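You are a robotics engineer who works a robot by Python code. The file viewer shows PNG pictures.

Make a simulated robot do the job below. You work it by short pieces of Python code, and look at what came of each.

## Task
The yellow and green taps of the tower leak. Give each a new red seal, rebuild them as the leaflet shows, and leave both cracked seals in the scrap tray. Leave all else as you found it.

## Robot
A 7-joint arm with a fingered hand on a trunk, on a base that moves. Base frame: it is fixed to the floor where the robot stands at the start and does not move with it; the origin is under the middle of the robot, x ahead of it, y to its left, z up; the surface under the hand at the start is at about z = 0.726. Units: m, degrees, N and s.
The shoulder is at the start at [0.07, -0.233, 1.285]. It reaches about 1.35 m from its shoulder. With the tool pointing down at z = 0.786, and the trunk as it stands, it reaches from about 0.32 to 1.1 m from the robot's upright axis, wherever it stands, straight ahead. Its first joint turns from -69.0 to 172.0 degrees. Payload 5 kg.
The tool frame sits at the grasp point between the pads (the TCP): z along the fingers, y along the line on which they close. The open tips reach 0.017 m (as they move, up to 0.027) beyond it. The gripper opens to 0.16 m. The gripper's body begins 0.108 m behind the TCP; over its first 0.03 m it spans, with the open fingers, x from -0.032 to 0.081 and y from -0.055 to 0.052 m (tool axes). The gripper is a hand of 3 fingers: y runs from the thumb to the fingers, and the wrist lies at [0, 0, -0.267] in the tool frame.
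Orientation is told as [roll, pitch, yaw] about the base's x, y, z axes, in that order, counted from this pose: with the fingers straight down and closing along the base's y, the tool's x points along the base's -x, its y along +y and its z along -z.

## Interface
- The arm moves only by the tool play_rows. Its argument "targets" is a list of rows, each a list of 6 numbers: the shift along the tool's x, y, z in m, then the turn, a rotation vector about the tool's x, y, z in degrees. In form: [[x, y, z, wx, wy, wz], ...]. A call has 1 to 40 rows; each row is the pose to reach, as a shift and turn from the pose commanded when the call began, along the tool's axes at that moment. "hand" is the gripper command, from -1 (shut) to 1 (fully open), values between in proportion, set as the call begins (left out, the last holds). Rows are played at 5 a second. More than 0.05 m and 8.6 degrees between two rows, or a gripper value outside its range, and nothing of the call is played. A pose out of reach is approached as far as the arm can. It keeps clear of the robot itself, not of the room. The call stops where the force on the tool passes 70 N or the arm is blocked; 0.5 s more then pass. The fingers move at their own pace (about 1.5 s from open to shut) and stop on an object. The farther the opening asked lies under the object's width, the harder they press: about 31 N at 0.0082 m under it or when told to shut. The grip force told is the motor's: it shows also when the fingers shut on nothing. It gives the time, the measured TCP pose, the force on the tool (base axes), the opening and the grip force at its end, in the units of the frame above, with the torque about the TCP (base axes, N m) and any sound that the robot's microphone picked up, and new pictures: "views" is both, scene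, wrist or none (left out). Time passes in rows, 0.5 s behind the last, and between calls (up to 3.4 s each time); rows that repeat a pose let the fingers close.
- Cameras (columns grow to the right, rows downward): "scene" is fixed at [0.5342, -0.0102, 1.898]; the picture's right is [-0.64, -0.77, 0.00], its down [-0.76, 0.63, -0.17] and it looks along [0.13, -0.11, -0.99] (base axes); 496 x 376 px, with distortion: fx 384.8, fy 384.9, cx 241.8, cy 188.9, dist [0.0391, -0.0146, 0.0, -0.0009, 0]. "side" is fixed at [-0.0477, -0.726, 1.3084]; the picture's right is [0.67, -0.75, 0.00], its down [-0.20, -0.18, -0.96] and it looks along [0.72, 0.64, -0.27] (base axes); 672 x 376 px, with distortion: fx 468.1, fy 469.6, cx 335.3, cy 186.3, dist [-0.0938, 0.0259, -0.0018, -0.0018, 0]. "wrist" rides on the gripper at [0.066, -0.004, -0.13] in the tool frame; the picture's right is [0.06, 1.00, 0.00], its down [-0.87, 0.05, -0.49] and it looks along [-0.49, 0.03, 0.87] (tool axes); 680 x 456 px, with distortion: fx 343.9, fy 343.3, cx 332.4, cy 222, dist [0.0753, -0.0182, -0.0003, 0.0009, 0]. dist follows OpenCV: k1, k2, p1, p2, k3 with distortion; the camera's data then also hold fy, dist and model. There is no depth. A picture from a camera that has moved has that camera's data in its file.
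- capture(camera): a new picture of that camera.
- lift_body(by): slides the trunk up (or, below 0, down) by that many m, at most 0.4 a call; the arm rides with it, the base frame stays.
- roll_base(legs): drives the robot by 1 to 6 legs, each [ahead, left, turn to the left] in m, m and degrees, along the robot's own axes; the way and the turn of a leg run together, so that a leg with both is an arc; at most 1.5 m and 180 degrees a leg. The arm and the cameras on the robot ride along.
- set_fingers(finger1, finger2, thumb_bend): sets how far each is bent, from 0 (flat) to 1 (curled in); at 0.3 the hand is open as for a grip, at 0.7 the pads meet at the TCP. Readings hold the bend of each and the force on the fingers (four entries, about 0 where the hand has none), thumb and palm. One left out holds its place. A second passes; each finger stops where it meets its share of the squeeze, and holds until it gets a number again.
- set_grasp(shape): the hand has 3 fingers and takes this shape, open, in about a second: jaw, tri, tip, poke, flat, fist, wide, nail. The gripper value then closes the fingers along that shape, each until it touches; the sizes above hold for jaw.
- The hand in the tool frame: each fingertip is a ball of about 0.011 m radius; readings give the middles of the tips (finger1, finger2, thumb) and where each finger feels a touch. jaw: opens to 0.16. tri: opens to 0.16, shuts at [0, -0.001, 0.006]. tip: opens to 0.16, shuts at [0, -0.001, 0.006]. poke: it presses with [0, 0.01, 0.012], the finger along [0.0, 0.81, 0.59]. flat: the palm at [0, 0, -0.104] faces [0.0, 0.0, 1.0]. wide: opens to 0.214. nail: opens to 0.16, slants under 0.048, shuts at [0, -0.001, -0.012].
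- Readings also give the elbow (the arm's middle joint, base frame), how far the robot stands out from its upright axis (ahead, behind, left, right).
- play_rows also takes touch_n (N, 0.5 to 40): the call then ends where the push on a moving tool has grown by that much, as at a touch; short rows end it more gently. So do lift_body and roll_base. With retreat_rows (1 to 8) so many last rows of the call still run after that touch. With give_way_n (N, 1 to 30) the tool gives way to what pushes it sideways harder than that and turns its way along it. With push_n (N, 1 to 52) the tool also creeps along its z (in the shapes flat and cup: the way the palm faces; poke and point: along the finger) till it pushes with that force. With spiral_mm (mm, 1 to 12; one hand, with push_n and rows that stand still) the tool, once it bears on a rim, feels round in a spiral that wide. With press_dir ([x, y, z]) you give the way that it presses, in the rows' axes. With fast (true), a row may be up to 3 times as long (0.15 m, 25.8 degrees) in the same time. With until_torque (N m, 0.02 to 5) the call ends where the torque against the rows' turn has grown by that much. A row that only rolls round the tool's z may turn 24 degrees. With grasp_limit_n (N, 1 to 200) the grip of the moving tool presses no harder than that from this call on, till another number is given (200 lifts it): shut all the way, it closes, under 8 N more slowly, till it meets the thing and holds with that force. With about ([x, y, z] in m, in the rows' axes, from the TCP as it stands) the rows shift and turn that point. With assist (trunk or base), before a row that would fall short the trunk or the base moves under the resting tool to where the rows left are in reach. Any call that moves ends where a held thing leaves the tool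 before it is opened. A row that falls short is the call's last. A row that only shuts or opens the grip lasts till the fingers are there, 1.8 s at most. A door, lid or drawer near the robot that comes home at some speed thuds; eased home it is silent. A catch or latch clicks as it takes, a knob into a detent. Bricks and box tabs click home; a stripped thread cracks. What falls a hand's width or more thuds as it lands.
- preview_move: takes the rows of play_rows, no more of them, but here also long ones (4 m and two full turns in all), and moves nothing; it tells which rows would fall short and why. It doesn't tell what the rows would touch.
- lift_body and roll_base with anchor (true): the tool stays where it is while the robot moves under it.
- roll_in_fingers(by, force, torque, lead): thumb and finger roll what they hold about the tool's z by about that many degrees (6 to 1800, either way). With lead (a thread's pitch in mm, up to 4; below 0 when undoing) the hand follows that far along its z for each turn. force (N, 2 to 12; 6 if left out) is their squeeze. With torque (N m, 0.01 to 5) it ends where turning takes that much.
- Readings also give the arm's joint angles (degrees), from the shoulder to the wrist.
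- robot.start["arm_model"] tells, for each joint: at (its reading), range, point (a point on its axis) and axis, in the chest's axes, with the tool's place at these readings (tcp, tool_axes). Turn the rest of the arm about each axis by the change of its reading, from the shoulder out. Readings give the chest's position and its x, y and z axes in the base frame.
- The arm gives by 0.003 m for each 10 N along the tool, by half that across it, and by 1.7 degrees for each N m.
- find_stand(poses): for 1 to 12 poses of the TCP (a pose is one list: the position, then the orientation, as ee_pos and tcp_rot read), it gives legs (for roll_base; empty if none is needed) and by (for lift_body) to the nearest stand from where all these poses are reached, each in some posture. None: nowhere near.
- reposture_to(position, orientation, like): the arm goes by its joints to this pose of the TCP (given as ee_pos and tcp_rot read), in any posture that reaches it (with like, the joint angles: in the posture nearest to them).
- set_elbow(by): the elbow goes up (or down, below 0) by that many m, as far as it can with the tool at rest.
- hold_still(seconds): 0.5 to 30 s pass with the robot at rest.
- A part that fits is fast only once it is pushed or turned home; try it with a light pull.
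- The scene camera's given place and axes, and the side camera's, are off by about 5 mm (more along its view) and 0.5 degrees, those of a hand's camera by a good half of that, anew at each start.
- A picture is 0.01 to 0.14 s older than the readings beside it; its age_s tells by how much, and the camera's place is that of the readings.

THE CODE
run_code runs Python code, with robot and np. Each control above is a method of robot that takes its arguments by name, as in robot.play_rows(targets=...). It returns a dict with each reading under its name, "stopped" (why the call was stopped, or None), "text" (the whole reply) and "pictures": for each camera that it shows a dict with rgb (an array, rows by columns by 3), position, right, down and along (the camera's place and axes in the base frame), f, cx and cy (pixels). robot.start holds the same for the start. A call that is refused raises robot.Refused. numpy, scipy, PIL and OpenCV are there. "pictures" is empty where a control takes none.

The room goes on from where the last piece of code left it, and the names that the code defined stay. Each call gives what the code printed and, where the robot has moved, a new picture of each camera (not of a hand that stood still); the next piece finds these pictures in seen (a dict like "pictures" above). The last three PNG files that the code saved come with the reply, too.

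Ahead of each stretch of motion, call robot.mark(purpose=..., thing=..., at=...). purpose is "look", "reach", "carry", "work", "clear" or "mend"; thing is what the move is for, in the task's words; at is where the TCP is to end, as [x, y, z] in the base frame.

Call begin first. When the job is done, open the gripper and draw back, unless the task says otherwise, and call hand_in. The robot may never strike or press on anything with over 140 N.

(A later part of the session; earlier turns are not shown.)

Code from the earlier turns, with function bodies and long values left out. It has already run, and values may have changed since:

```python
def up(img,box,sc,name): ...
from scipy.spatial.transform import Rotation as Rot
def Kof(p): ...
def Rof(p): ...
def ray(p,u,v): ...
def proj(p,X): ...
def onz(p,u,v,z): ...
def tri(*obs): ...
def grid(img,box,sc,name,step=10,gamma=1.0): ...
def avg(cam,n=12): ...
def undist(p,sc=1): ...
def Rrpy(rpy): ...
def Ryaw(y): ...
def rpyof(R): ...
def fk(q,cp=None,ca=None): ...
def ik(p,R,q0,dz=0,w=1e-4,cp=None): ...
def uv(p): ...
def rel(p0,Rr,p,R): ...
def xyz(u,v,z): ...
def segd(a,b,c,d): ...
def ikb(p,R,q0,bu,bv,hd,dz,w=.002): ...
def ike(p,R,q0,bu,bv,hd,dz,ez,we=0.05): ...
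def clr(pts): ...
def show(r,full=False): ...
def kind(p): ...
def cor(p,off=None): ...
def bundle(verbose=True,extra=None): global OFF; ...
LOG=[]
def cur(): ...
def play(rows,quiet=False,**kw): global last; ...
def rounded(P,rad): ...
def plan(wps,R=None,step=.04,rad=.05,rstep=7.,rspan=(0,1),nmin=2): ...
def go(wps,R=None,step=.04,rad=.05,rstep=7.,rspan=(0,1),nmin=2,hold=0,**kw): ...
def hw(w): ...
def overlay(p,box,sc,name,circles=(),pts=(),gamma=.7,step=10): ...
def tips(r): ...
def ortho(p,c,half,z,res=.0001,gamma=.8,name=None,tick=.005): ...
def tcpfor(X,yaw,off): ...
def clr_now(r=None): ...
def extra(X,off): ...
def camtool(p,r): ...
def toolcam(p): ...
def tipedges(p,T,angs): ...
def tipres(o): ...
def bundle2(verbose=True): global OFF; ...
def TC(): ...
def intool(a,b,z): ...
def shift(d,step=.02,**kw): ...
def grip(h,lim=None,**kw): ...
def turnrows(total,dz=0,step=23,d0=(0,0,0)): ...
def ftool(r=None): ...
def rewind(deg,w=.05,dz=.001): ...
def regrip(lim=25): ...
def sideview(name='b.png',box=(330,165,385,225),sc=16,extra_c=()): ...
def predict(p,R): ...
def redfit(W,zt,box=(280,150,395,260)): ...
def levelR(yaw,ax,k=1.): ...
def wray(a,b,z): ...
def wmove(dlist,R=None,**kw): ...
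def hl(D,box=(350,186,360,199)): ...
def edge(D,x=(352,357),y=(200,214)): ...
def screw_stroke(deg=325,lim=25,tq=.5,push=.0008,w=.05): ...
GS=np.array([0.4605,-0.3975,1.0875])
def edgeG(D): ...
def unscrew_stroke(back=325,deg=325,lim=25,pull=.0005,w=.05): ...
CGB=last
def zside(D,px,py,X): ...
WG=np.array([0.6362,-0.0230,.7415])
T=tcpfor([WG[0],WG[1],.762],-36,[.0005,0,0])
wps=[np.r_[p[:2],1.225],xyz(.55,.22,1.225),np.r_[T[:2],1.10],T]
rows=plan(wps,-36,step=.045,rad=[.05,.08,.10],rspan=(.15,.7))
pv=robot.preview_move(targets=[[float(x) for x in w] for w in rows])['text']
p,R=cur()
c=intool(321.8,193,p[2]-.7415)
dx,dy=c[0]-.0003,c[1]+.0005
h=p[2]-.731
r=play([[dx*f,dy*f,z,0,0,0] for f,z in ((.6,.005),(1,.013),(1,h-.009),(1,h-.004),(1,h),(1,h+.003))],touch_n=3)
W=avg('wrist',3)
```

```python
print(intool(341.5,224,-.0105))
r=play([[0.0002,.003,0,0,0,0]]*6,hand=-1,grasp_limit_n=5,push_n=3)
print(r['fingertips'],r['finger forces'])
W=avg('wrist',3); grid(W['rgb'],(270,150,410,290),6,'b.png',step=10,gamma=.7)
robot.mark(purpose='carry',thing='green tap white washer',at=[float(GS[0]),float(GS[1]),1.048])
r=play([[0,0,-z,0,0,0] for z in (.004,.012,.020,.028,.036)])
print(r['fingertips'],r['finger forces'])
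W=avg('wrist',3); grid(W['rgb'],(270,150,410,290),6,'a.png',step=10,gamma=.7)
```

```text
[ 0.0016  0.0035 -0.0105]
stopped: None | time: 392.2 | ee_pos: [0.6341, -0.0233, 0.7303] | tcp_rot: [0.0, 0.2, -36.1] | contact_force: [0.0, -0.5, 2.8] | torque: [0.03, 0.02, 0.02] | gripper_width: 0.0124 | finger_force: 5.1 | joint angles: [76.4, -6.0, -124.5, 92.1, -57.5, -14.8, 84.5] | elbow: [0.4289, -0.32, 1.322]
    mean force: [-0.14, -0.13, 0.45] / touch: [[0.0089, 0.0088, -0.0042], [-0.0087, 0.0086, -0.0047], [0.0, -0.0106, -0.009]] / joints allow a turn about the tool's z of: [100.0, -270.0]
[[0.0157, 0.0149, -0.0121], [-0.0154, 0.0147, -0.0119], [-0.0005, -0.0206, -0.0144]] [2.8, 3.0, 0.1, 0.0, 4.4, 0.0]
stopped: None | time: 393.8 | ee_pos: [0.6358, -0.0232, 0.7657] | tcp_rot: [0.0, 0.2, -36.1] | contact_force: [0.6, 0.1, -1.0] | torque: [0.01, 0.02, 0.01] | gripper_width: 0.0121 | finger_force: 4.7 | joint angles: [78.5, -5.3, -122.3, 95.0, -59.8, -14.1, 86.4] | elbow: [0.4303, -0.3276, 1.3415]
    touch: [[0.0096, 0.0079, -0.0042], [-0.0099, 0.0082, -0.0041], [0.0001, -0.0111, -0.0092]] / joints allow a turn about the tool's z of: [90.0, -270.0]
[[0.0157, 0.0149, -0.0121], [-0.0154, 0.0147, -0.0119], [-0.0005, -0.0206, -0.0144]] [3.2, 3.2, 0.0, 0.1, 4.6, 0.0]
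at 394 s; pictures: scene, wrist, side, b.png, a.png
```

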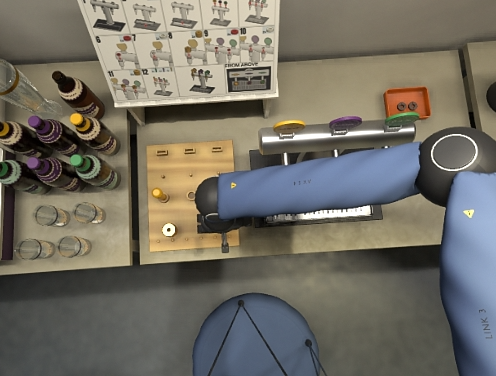

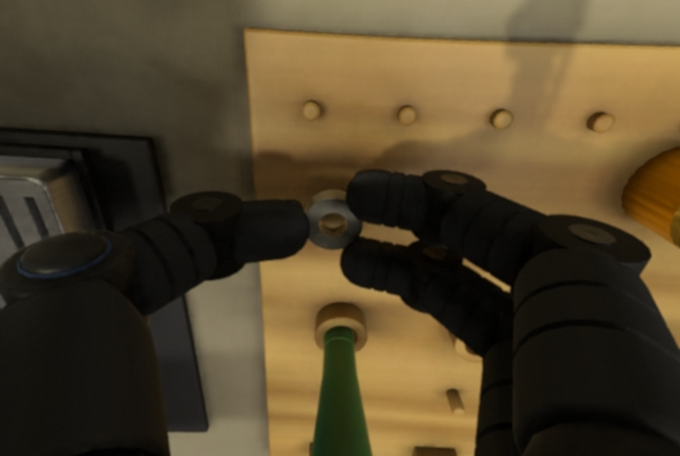

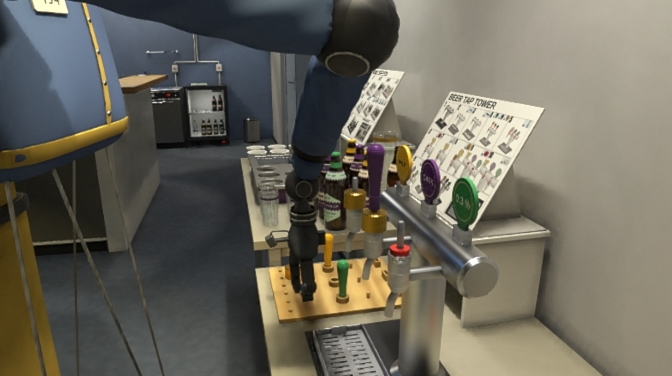

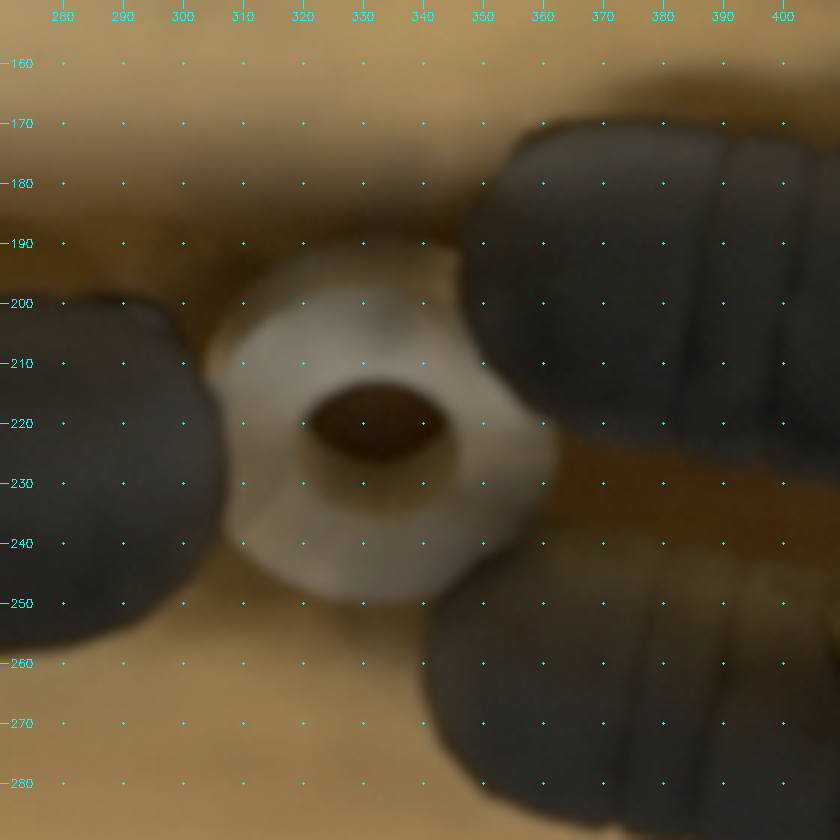

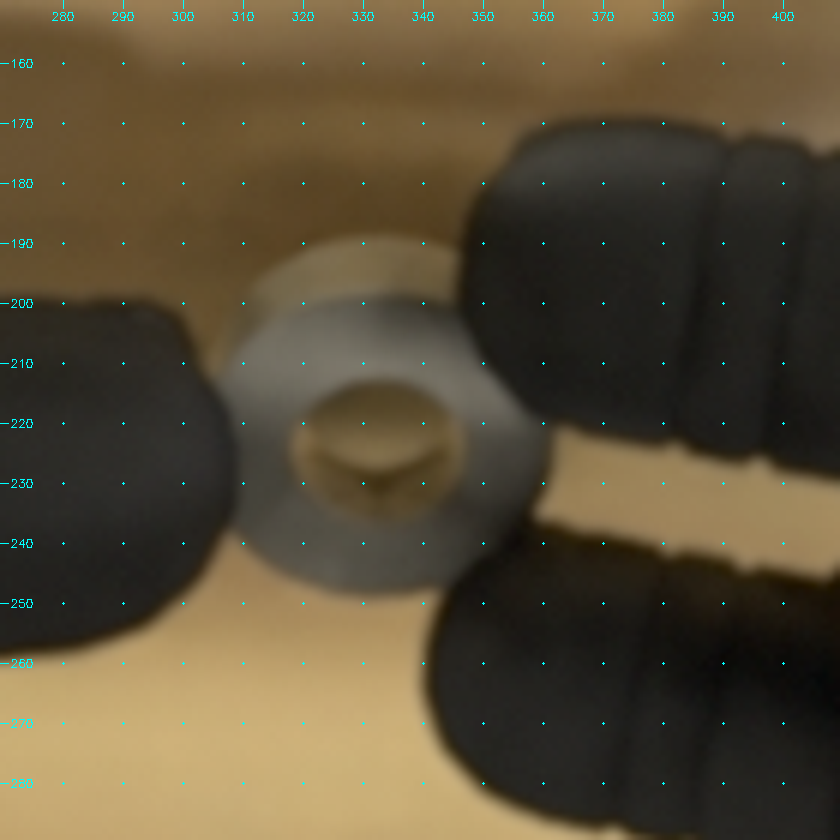

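```python
GS2=np.array([0.4602,-0.3972])
off=intool(332.7,224.5,-.0095); print(off); off[2]=0
T=tcpfor([GS2[0],GS2[1],1.095],-5,off)
p,_=cur()
wps=[np.r_[p[:2],1.10],xyz(.55,.22,1.225),np.r_[T[:2],1.225],T]
rows=plan(wps,-5,step=.04,rad=[.10,.08,.04],rspan=(.3,.8)); rows+=[rows[-1]]; print(len(rows))
pv=robot.preview_move(targets=[[float(x) for x in w] for w in rows])['text']; print(pv)
if pv.startswith('every'):
    r=play(rows)
    print(r['fingertips'],r['finger forces'])
    W=avg('wrist',6); grid(W['rgb'],(290,135,375,255),7,'a.png',step=5,gamma=.7)
    sideview(box=(378,195,424,260),sc=13)
```

```text
[ 0.0005  0.0001 -0.0095]
26
every row is in reach
fingertips at the last pose, as now bent (base frame): [[0.446, -0.381, 1.108], [0.475, -0.384, 1.108], [0.458, -0.417, 1.111]]
stopped: None | time: 399.1 | ee_pos: [0.4583, -0.3975, 1.0969] | tcp_rot: [0.1, 0.1, -5.1] | contact_force: [-0.2, -0.3, -0.3] | torque: [0.02, -0.03, 0.01] | gripper_width: 0.0112 | finger_force: 4.8 | joint angles: [110.7, 35.4, -120.6, 115.6, -66.6, 7.2, 32.7] | elbow: [0.0779, -0.5081, 1.6229]
    touch: [[0.0097, 0.0086, -0.0039], [-0.0091, 0.0079, -0.0031], [-0.0003, -0.0112, -0.0082]] / joints allow a turn about the tool's z of: [140.0, -210.0]
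[[0.0157, 0.0149, -0.0121], [-0.0154, 0.0147, -0.0119], [0.0003, -0.0198, -0.013]] [3.9, 3.8, 0.1, 0.1, 4.7, 0.1]
at 399 s; pictures: scene, wrist, side, a.png, b.png
```

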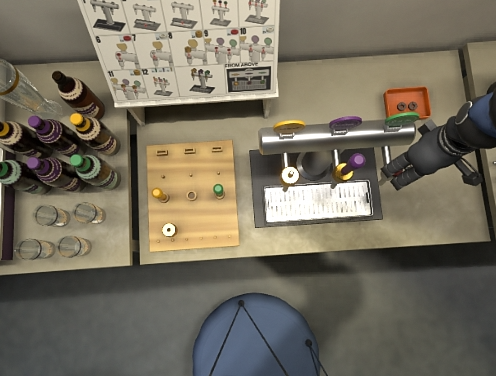

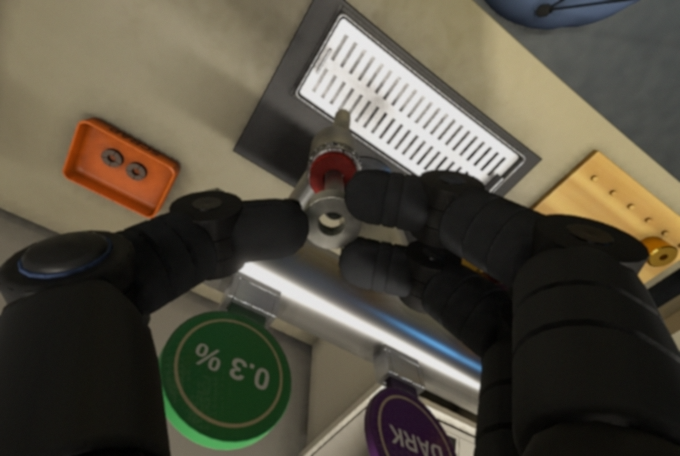

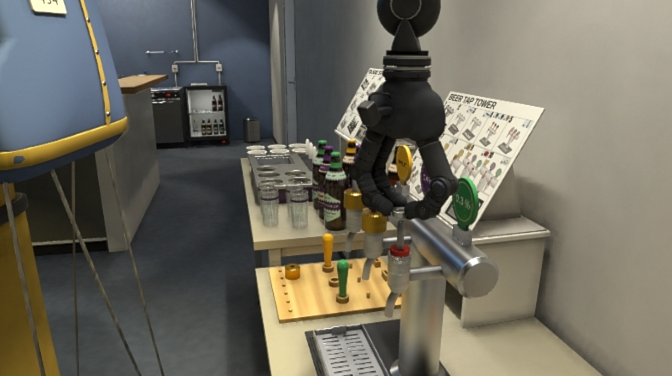

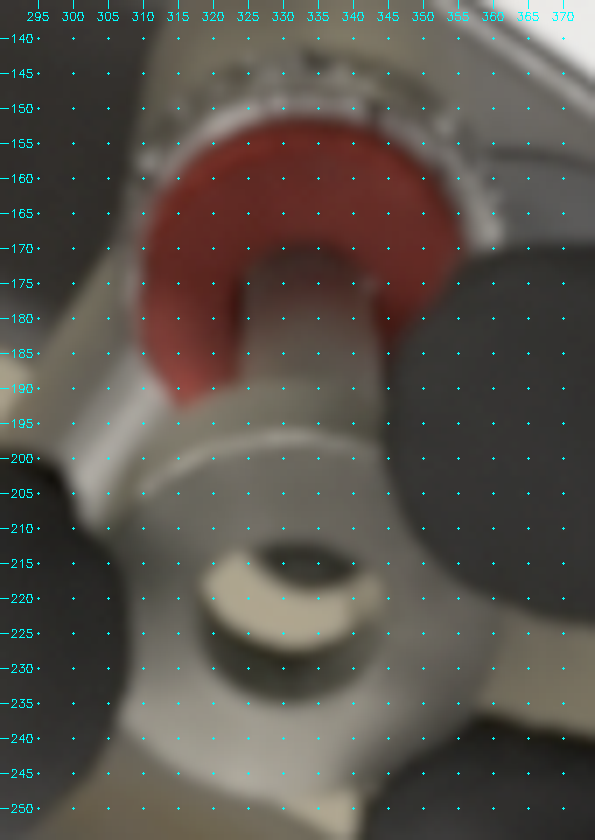

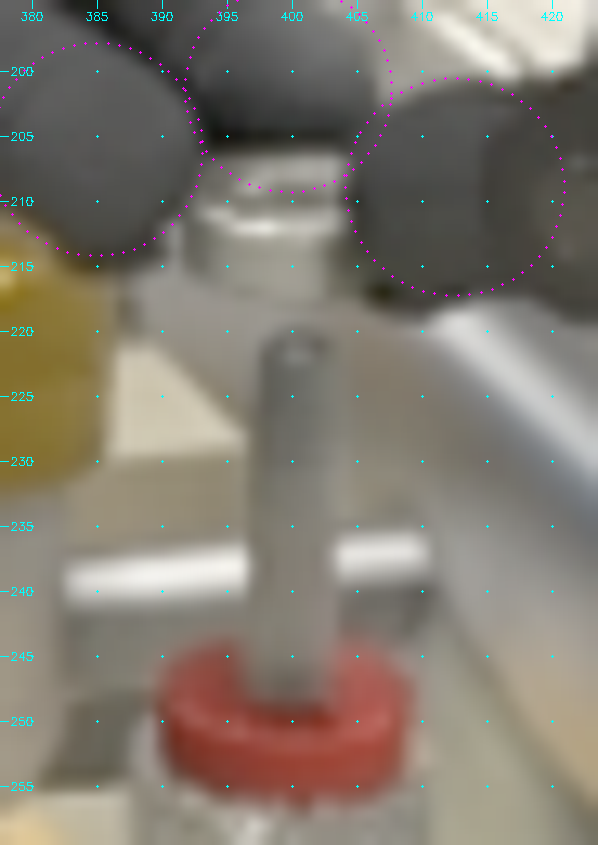

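```python
p,R=cur()
print('stem',intool(334.3,208.8,p[2]-1.086),'edge',intool(334.3,219,p[2]-1.086),'seal',intool(333.3,177,p[2]-1.049))
print('hole top',intool(331,223.5,-.009),'bot',intool(331,215.8,-.001),'bot edge',intool(331,227.5,-.001))
```

```text
stem [-0.0029  0.0011  0.0109] edge [-0.0082  0.0015  0.0109] seal [-0.0024  0.0008  0.0479]
hole top [ 0.0007 -0.0006 -0.009 ] bot [-0.0002 -0.0006 -0.001 ] bot edge [-0.0059 -0.0002 -0.001 ]
at 399 s; pictures: none, as the robot has not moved
```

```python
dx,dy=-.0026,.0015
r=play([[dx,dy,.003,0,0,0],[dx,dy,.0065,0,0,0],[dx,dy,.0075,0,0,0]],touch_n=1.5)
W=avg('wrist',6); grid(W['rgb'],(290,150,370,250),9,'a.png',step=5,gamma=.7)
sideview(box=(382,200,418,240),sc=18);
```

```text
stopped: None | time: 400.0 | ee_pos: [0.4604, -0.3976, 1.0893] | tcp_rot: [0.1, 0.0, -5.1] | contact_force: [0.0, 0.0, 0.2] | torque: [-0.03, -0.01, 0.03] | gripper_width: 0.0112 | finger_force: 4.9 | joint angles: [110.0, 35.1, -120.7, 115.3, -66.3, 6.6, 32.7] | elbow: [0.0849, -0.5078, 1.6192]
    touch: [[0.0082, 0.0076, -0.0037], [-0.0084, 0.0078, -0.0034], [-0.0002, -0.0104, -0.0081]] / joints allow a turn about the tool's z of: [140.0, -210.0]
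at 400 s; pictures: scene, wrist, side, a.png, b.png
```

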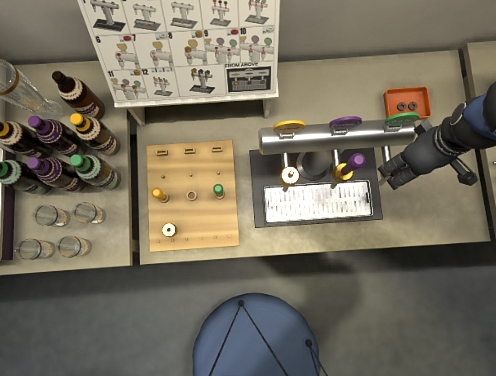

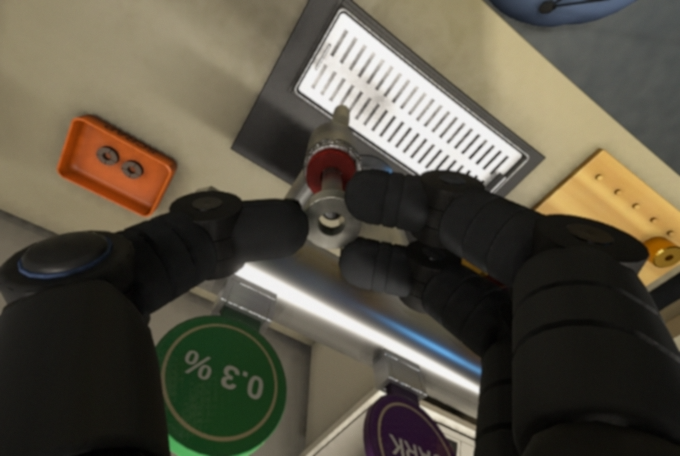

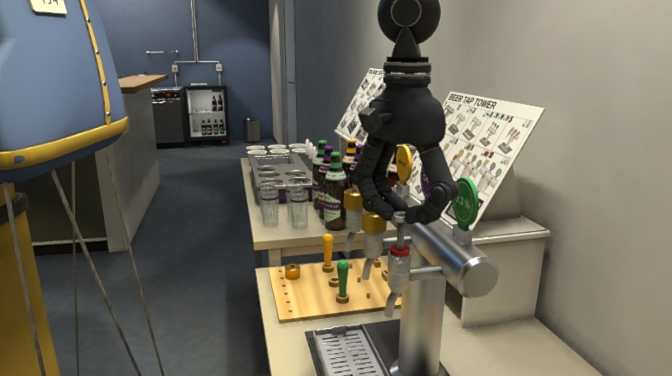

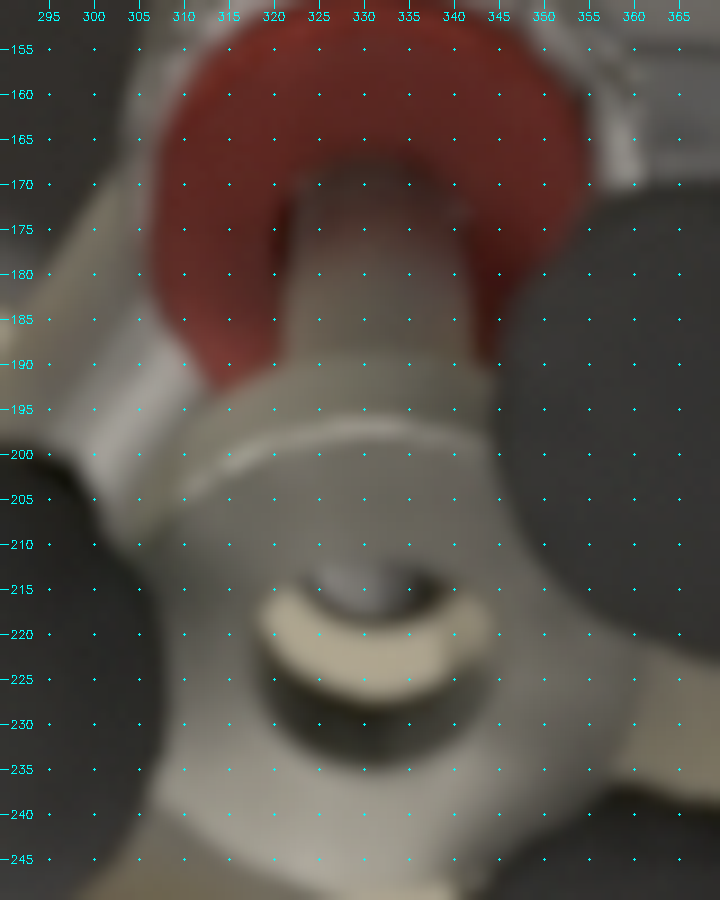

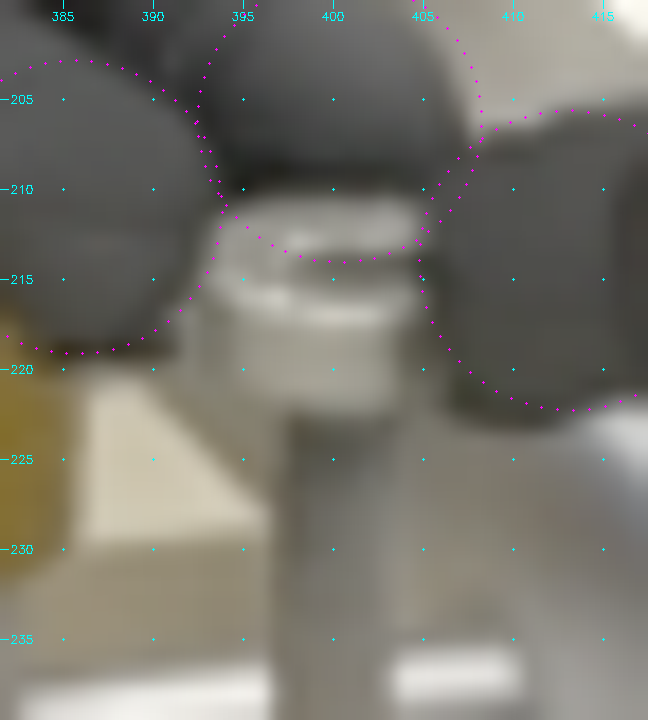

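```python
p,R=cur()
print('stem',intool(331,208.8,p[2]-1.086),'seal',intool(331,175,p[2]-1.049))
dx,dy=.0007,.0001
r=play([[dx,dy,z,0,0,0] for z in (.001,.003,.005,.008,.012,.017,.023,.029,.034,.038,.041,.0425)],touch_n=2)
print(r['finger forces'])
W=avg('wrist',4); grid(W['rgb'],(280,160,390,290),7,'a.png',step=10,gamma=.7)
sideview(box=(378,215,424,275),sc=14);
```

```text
stem [ 0.0009 -0.0006  0.0033] seal [ 0.0017 -0.0007  0.0403]
stopped: stopped in row 12: the force on the tool changed by as much as was asked; the commanded pose now lies on the row's line, as far along as the tool got | time: 403.2 | ee_pos: [0.4612, -0.3967, 1.0494] | tcp_rot: [0.1, 0.0, -5.1] | contact_force: [-0.9, -0.9, 1.2] | torque: [-0.04, 0.01, 0.0] | gripper_width: 0.0112 | finger_force: 5.1 | joint angles: [107.0, 34.5, -122.0, 114.2, -64.3, 3.7, 32.2] | elbow: [0.0934, -0.5103, 1.5953]
    touch: [[0.0088, 0.0077, -0.0031], [-0.009, 0.0075, -0.0027], [-0.0006, -0.0109, -0.009]] / joints allow a turn about the tool's z of: [140.0, -210.0]
[3.6, 3.8, 0.0, 0.1, 4.3, 0.1]
at 403 s; pictures: scene, wrist, side, a.png, b.png
```

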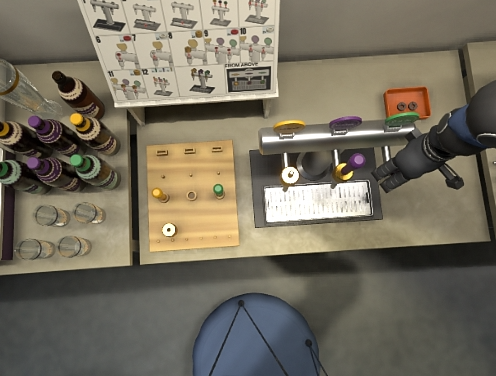

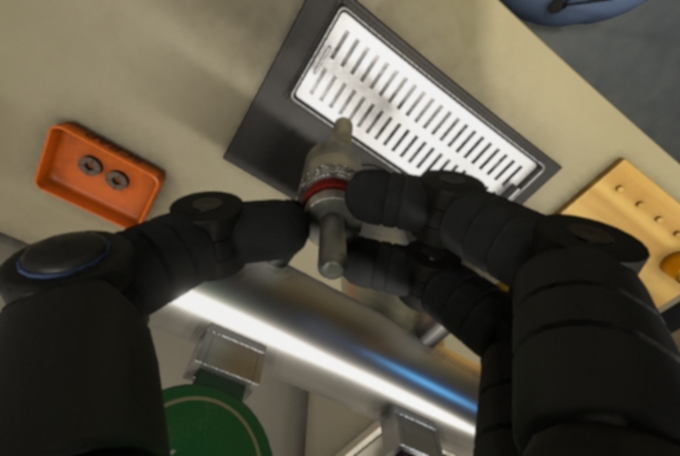

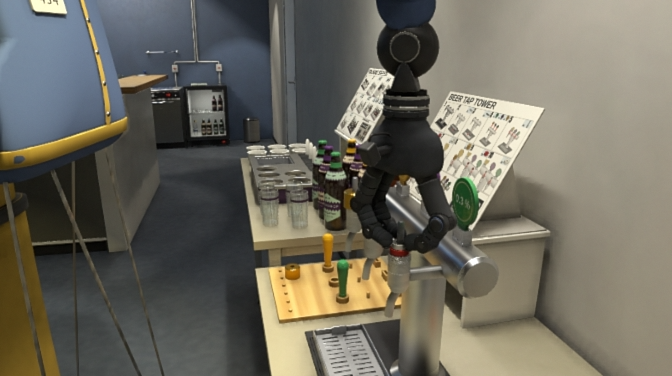

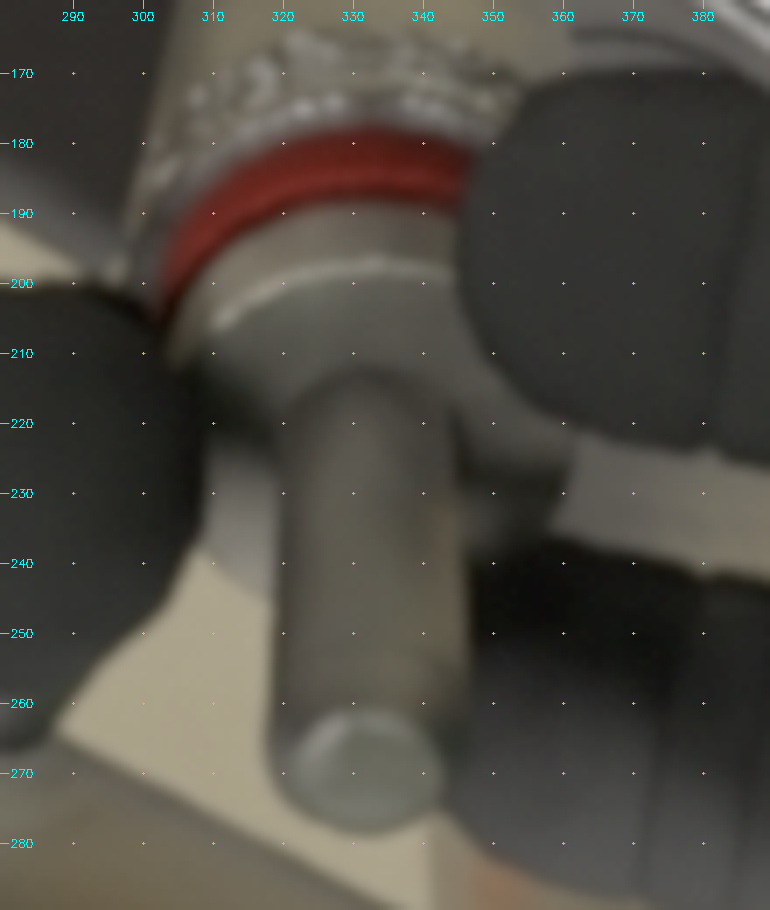

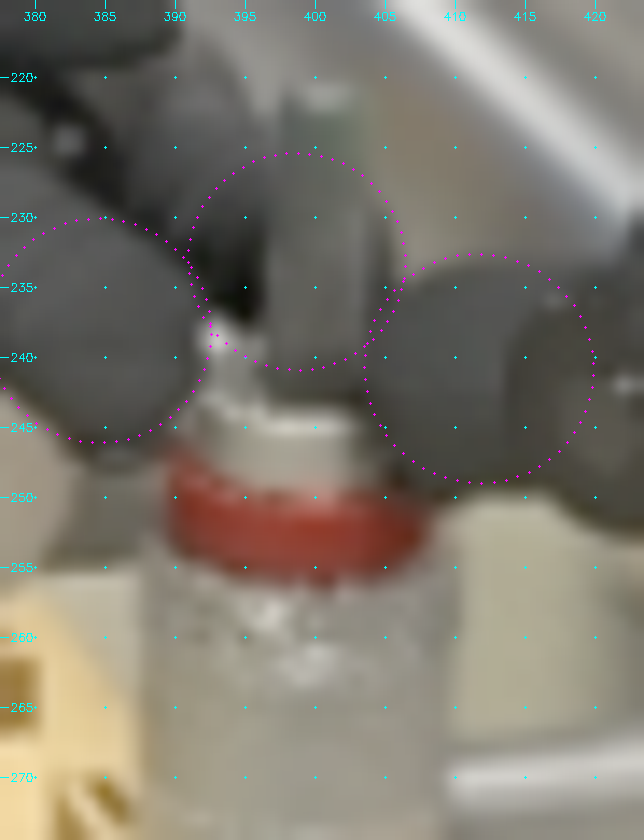

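```python
p,_=cur()
robot.mark(purpose='clear',thing='green tap white washer',at=[float(p[0]),float(p[1]),1.11])
r=grip(hw(.033))
r=play([[0,0,-z,0,0,0] for z in (.006,.02,.042,.065)])
W=avg('wrist',3); grid(W['rgb'],(280,120,390,250),6,'a.png',step=10,gamma=.7)
sideview(box=(378,215,424,275),sc=12);
print(CGB if not isinstance(CGB,dict) else (CGB['ee_pos'],CGB['tcp_rot']))
C0=np.array([0.7283,0.1113,0.7555])
p,_=cur()
wps=[np.r_[p[:2],1.225],xyz(.55,.25,1.225),np.r_[C0[:2],1.12],np.r_[C0[:2],.885]]
rows=plan(wps,54,step=.045,rad=[.05,.10,.10],rspan=(.2,.85)); print(len(rows))
pv=robot.preview_move(targets=[[float(x) for x in w] for w in rows])['text']; print(pv)
```

```text
stopped: None | time: 404.6 | ee_pos: [0.4613, -0.3965, 1.0492] | tcp_rot: [0.1, 0.0, -5.1] | contact_force: [-0.6, -0.8, -0.2] | torque: [-0.01, 0.01, 0.0] | gripper_width: 0.0309 | finger_force: 0.1 | joint angles: [107.0, 34.5, -122.0, 114.2, -64.3, 3.7, 32.2] | elbow: [0.0934, -0.5103, 1.5953]
    mean force: [-0.32, -0.32, 0.34] / joints allow a turn about the tool's z of: [140.0, -210.0]
    [0.0, 0.1, 0.0, 0.1, 0.0, 0.0] [[0.0145, 0.0263, -0.0115], [-0.0145, 0.0268, -0.0122], [0.0006, -0.0287, -0.0124]]
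stopped: None | time: 405.9 | ee_pos: [0.4607, -0.3969, 1.1137] | tcp_rot: [0.0, -0.2, -5.1] | contact_force: [0.4, 0.7, -0.5] | torque: [0.0, 0.0, -0.02] | gripper_width: 0.031 | finger_force: 0.1 | joint angles: [111.7, 35.5, -119.8, 115.7, -67.4, 8.4, 32.8] | elbow: [0.0775, -0.5046, 1.6333]
    joints allow a turn about the tool's z of: [140.0, -210.0]
([0.7283, 0.1113, 0.7555], [-0.2, 0.0, 53.9])
22
every row is in reach
fingertips at the last pose, as now bent (base frame): [[0.696, 0.116, 0.893], [0.714, 0.14, 0.893], [0.751, 0.095, 0.895]]
at 406 s; pictures: scene, wrist, side, a.png, b.png
```

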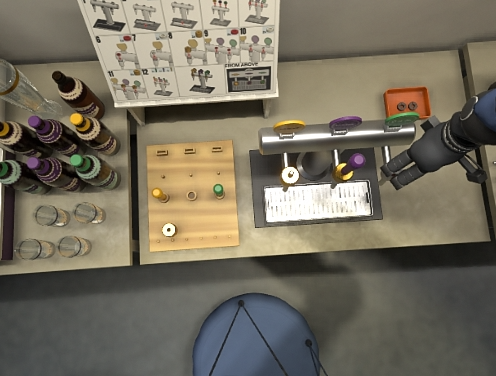

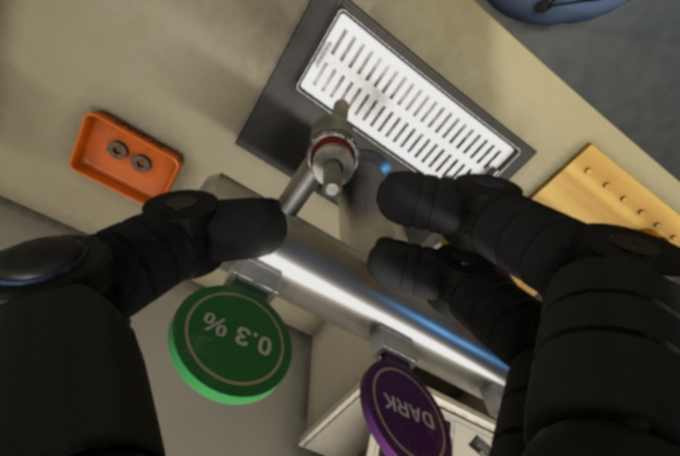

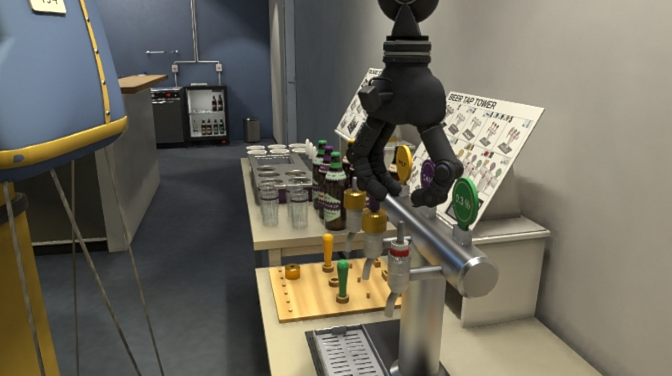

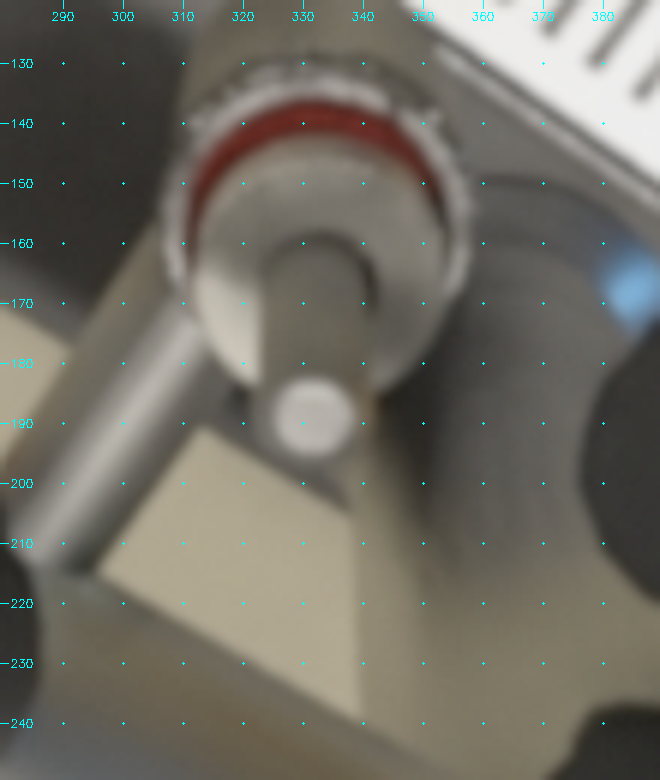

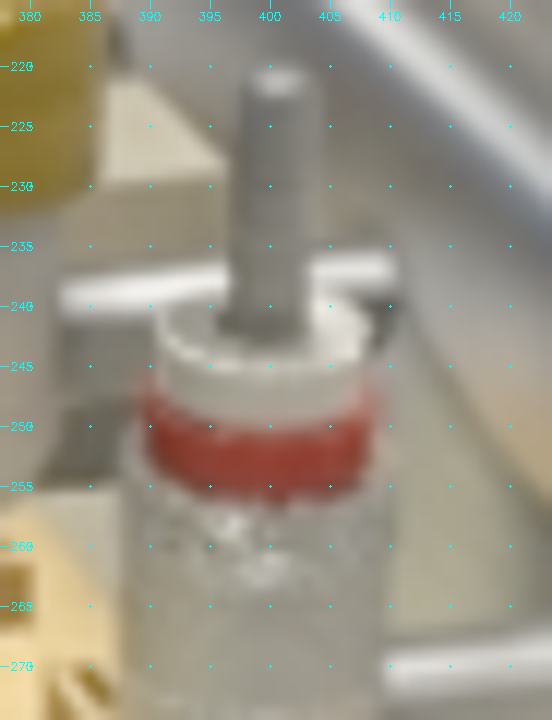

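```python
robot.mark(purpose='reach',thing='green tap brass collar',at=[float(C0[0]),float(C0[1]),0.757])
rows=plan(wps,44,step=.045,rad=[.05,.10,.10],rspan=(.2,.85))
r=play(rows); print(clr_now())
W=avg('wrist',3); grid(W['rgb'],(220,60,460,260),4,'a.png',step=20,gamma=.8)
```

```text
stopped: None | time: 411.5 | ee_pos: [0.7287, 0.113, 0.8829] | tcp_rot: [-0.1, 0.0, 44.2] | contact_force: [-1.4, -0.7, 0.3] | torque: [0.03, 0.0, 0.0] | gripper_width: 0.031 | finger_force: 0.0 | joint angles: [87.6, -21.3, -117.7, 90.3, -63.4, -2.7, 17.8] | elbow: [0.5264, -0.2068, 1.436]
    joints allow a turn about the tool's z of: [160.0, -190.0]
(0.281, array([0.547, 0.148, 1.44 ]), array([0.523, 0.526, 1.245]))
at 411 s; pictures: scene, wrist, side, a.png
```

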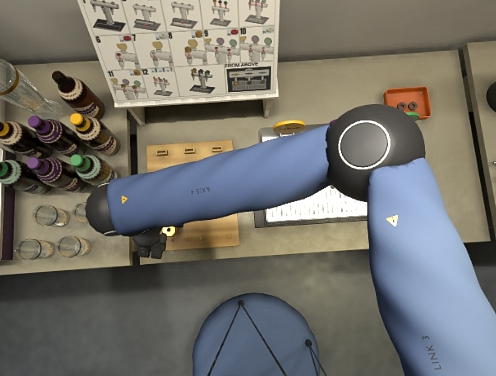

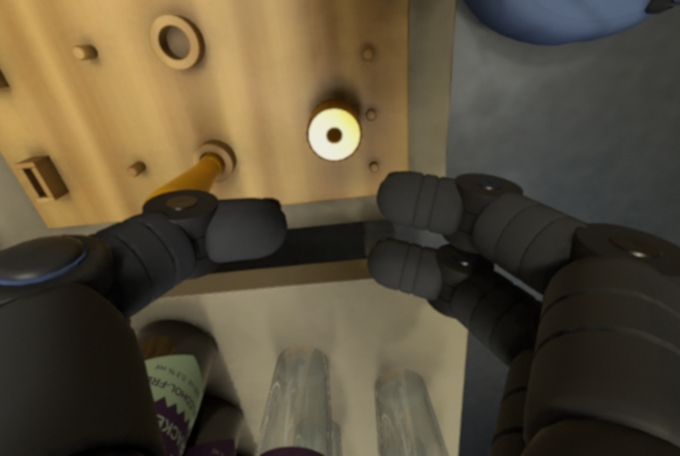

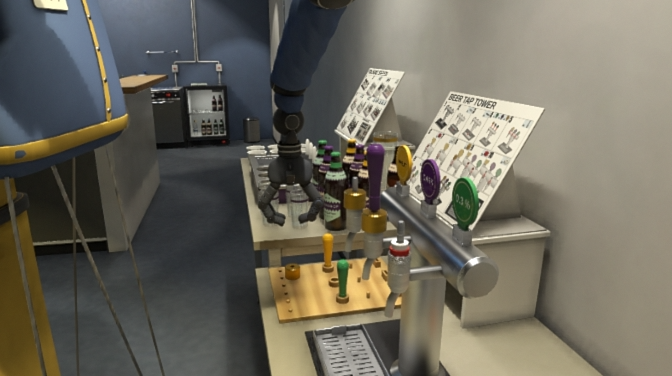

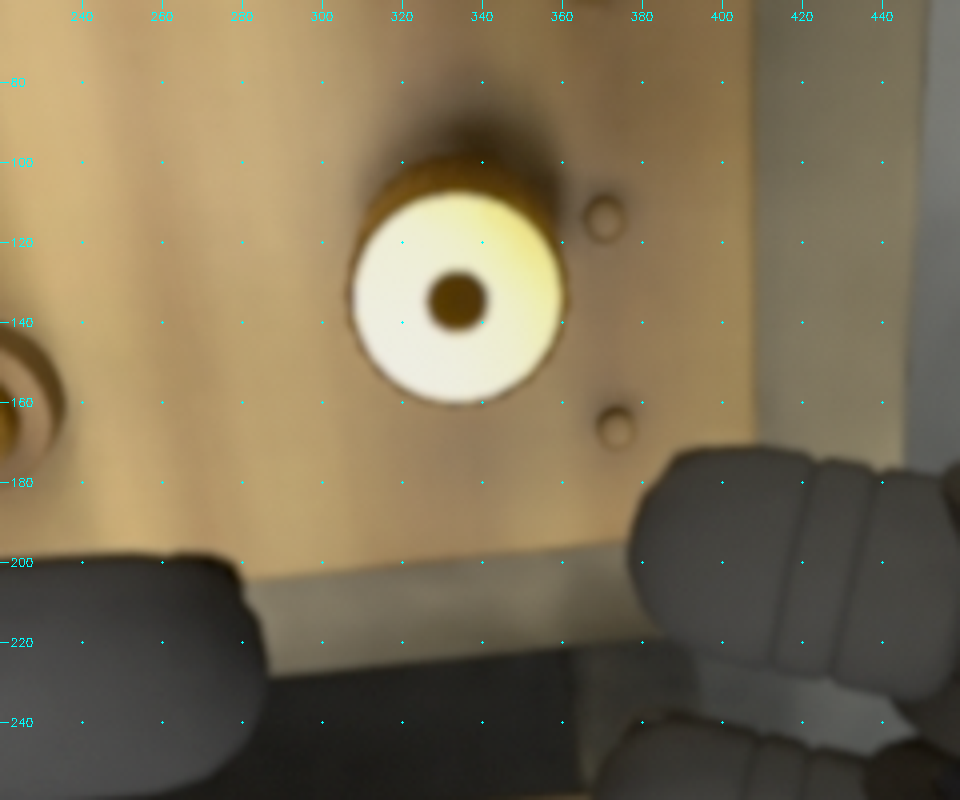

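```python
p,R=cur()
for z in (.760,.762,.764): print(z,wray(333.8,134.5,z),intool(333.8,134.5,p[2]-z), np.linalg.norm(intool(307,134.5,p[2]-z)-intool(360.6,134.5,p[2]-z)))
for px in ((370.5,114),(373.5,166.5)): print(intool(*px,p[2]-.742),uv(wray(*px,.742)))
print(intool(214,160,p[2]-.7475),uv(wray(214,160,.7475)))
# past collar grips
for r in LOG:
    if r['shape']=='jaw' and 0.745<r['ee_pos'][2]<0.765 and r['finger_force']>10: print(r['time'],r['ee_pos'],r['tcp_rot'],r['gripper_width'],r['contact_force'])
```

```text
0.76 [0.7276 0.1136 0.76  ] [0.0004 0.0014 0.1229] 0.03914299775876054
0.762 [0.7273 0.1132 0.762 ] [0.0009 0.0013 0.1209] 0.03883140342229299
0.764 [0.7269 0.1127 0.764 ] [0.0015 0.0013 0.1189] 0.03851980908582544
[0.0127 0.0285 0.1409] [0.4931 0.512  0.742 ]
[-0.0287  0.0362  0.1409] [0.4925 0.5541 0.742 ]
[-0.03   -0.0915  0.1354] [0.6187 0.5337 0.7475]
81.2 [0.7038, 0.0738, 0.7558] [-0.2, 0.1, 53.8] 0.0307 [0.4, -0.7, -1.2]
191.1 [0.7049, 0.0741, 0.757] [0.0, 0.0, 53.9] 0.0312 [0.2, -0.8, -0.7]
311.8 [0.7283, 0.1113, 0.7555] [-0.2, 0.0, 53.9] 0.0318 [0.6, 0.0, -0.5]
at 411 s; pictures: none, as the robot has not moved
```

```python
CC=np.array([0.7273,0.1132])
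last=robot.set_grasp(shape='jaw'); LOG.append(last)
T=tcpfor([CC[0],CC[1],.790],54,[0,.002,0]); p,Rc=cur(); d=T-p
rv=Rot.from_matrix(Rc.T@Ryaw(54)).as_rotvec(degrees=True)
rows=[np.r_[Rc.T@(d*np.array([g,g,f])),rv*g] for f,g in ((.02,.15),(.05,.35),(.1,.55),(.17,.75),(.28,.9),(.45,1),(.68,1),(.88,1),(1,1))]
r=play(rows,hand=hw(.05))
W=avg('wrist',3); grid(W['rgb'],(260,110,420,270),5,'a.png',step=10,gamma=.8)
```

```text
stopped: None | time: 414.7 | ee_pos: [0.7274, 0.1106, 0.7877] | tcp_rot: [0.3, 0.3, 54.0] | contact_force: [0.0, 0.3, -0.8] | torque: [0.03, 0.0, 0.01] | gripper_width: 0.0528 | finger_force: 0.3 | joint angles: [73.7, -19.1, -116.0, 81.5, -67.8, -12.2, -1.9] | elbow: [0.4987, -0.2061, 1.3153]
    joints allow a turn about the tool's z of: [180.0, -170.0]
at 415 s; pictures: scene, wrist, side, a.png
```

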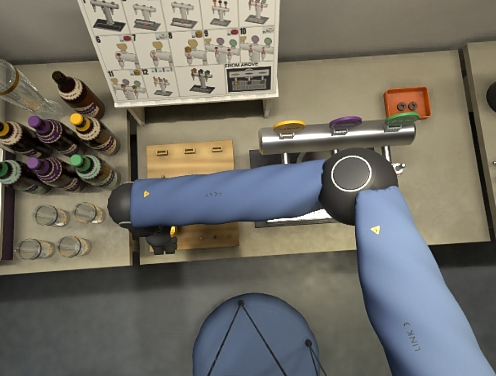

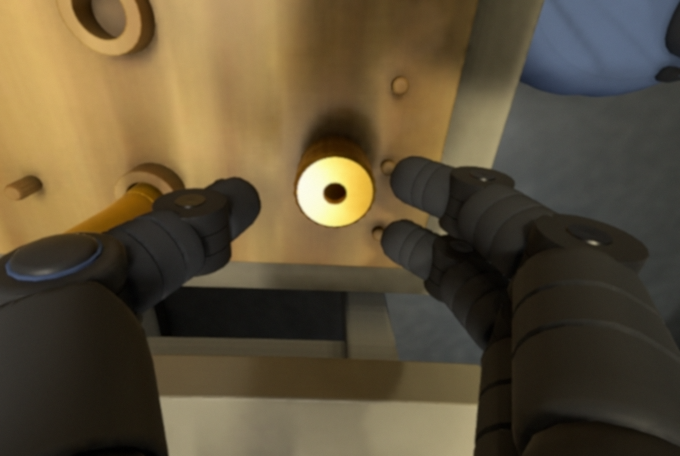

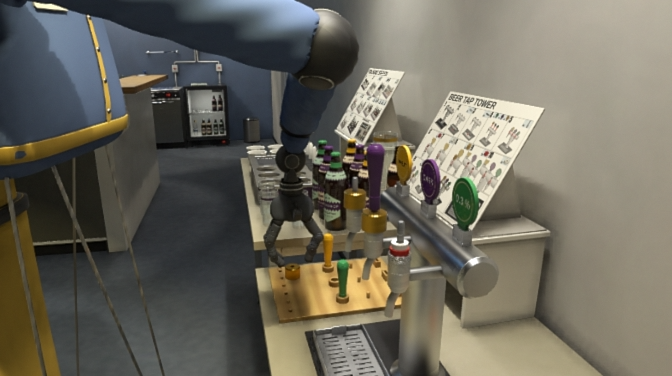

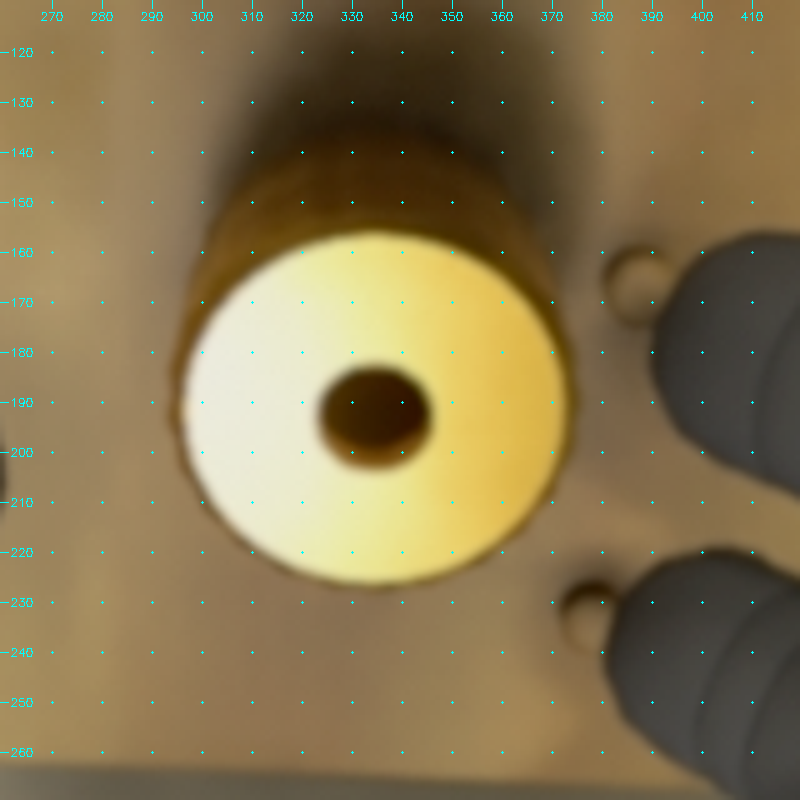

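```python
p,R=cur(); c=intool(334.5,192.8,p[2]-.7625); print(c)
dx,dy=c[0]-.0000,c[1]-.002
h=p[2]-.7575
rv=Rot.from_matrix(R.T@Ryaw(54)).as_rotvec(degrees=True)
r=play([[dx*f,dy*f,z,*(rv*f)] for f,z in ((.6,.006),(1,.015),(1,h-.006),(1,h))],touch_n=3)
W=avg('wrist',3); grid(W['rgb'],(260,130,420,290),5,'b.png',step=10,gamma=.8)
r=grip(-1,20)
W=avg('wrist',3); grid(W['rgb'],(260,130,420,290),5,'a.png',step=10,gamma=.8)
```

```text
[-0.0015  0.0012  0.0252]
stopped: None | time: 416.4 | ee_pos: [0.7268, 0.1131, 0.7595] | tcp_rot: [0.0, -0.3, 54.0] | contact_force: [0.3, 0.3, -0.2] | torque: [0.0, 0.01, 0.0] | gripper_width: 0.0493 | finger_force: 0.1 | joint angles: [70.5, -18.8, -116.5, 78.9, -66.8, -14.8, -4.6] | elbow: [0.492, -0.2022, 1.2894]
    joints allow a turn about the tool's z of: [180.0, -170.0]
stopped: None | time: 417.9 | ee_pos: [0.7273, 0.1133, 0.7593] | tcp_rot: [-0.1, -0.3, 54.0] | contact_force: [0.0, -0.2, 0.1] | torque: [0.0, 0.02, 0.0] | gripper_width: 0.033 | finger_force: 20.2 | joint angles: [70.5, -18.8, -116.5, 78.9, -66.8, -14.7, -4.6] | elbow: [0.492, -0.2022, 1.2894]
    mean force: [-0.05, -0.17, 0.16] / touch: [[0.0117, 0.0202, 0.0061], [-0.0119, 0.0196, 0.0066], [0.0012, -0.018, 0.0041]] / joints allow a turn about the tool's z of: [180.0, -170.0]
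    [8.6, 9.5, 0.1, 0.1, 18.1, 0.0] [[0.0154, 0.0267, 0.0058], [-0.015, 0.0273, 0.0055], [0.0001, -0.0245, 0.0034]]
at 418 s; pictures: scene, wrist, side, b.png, a.png
```

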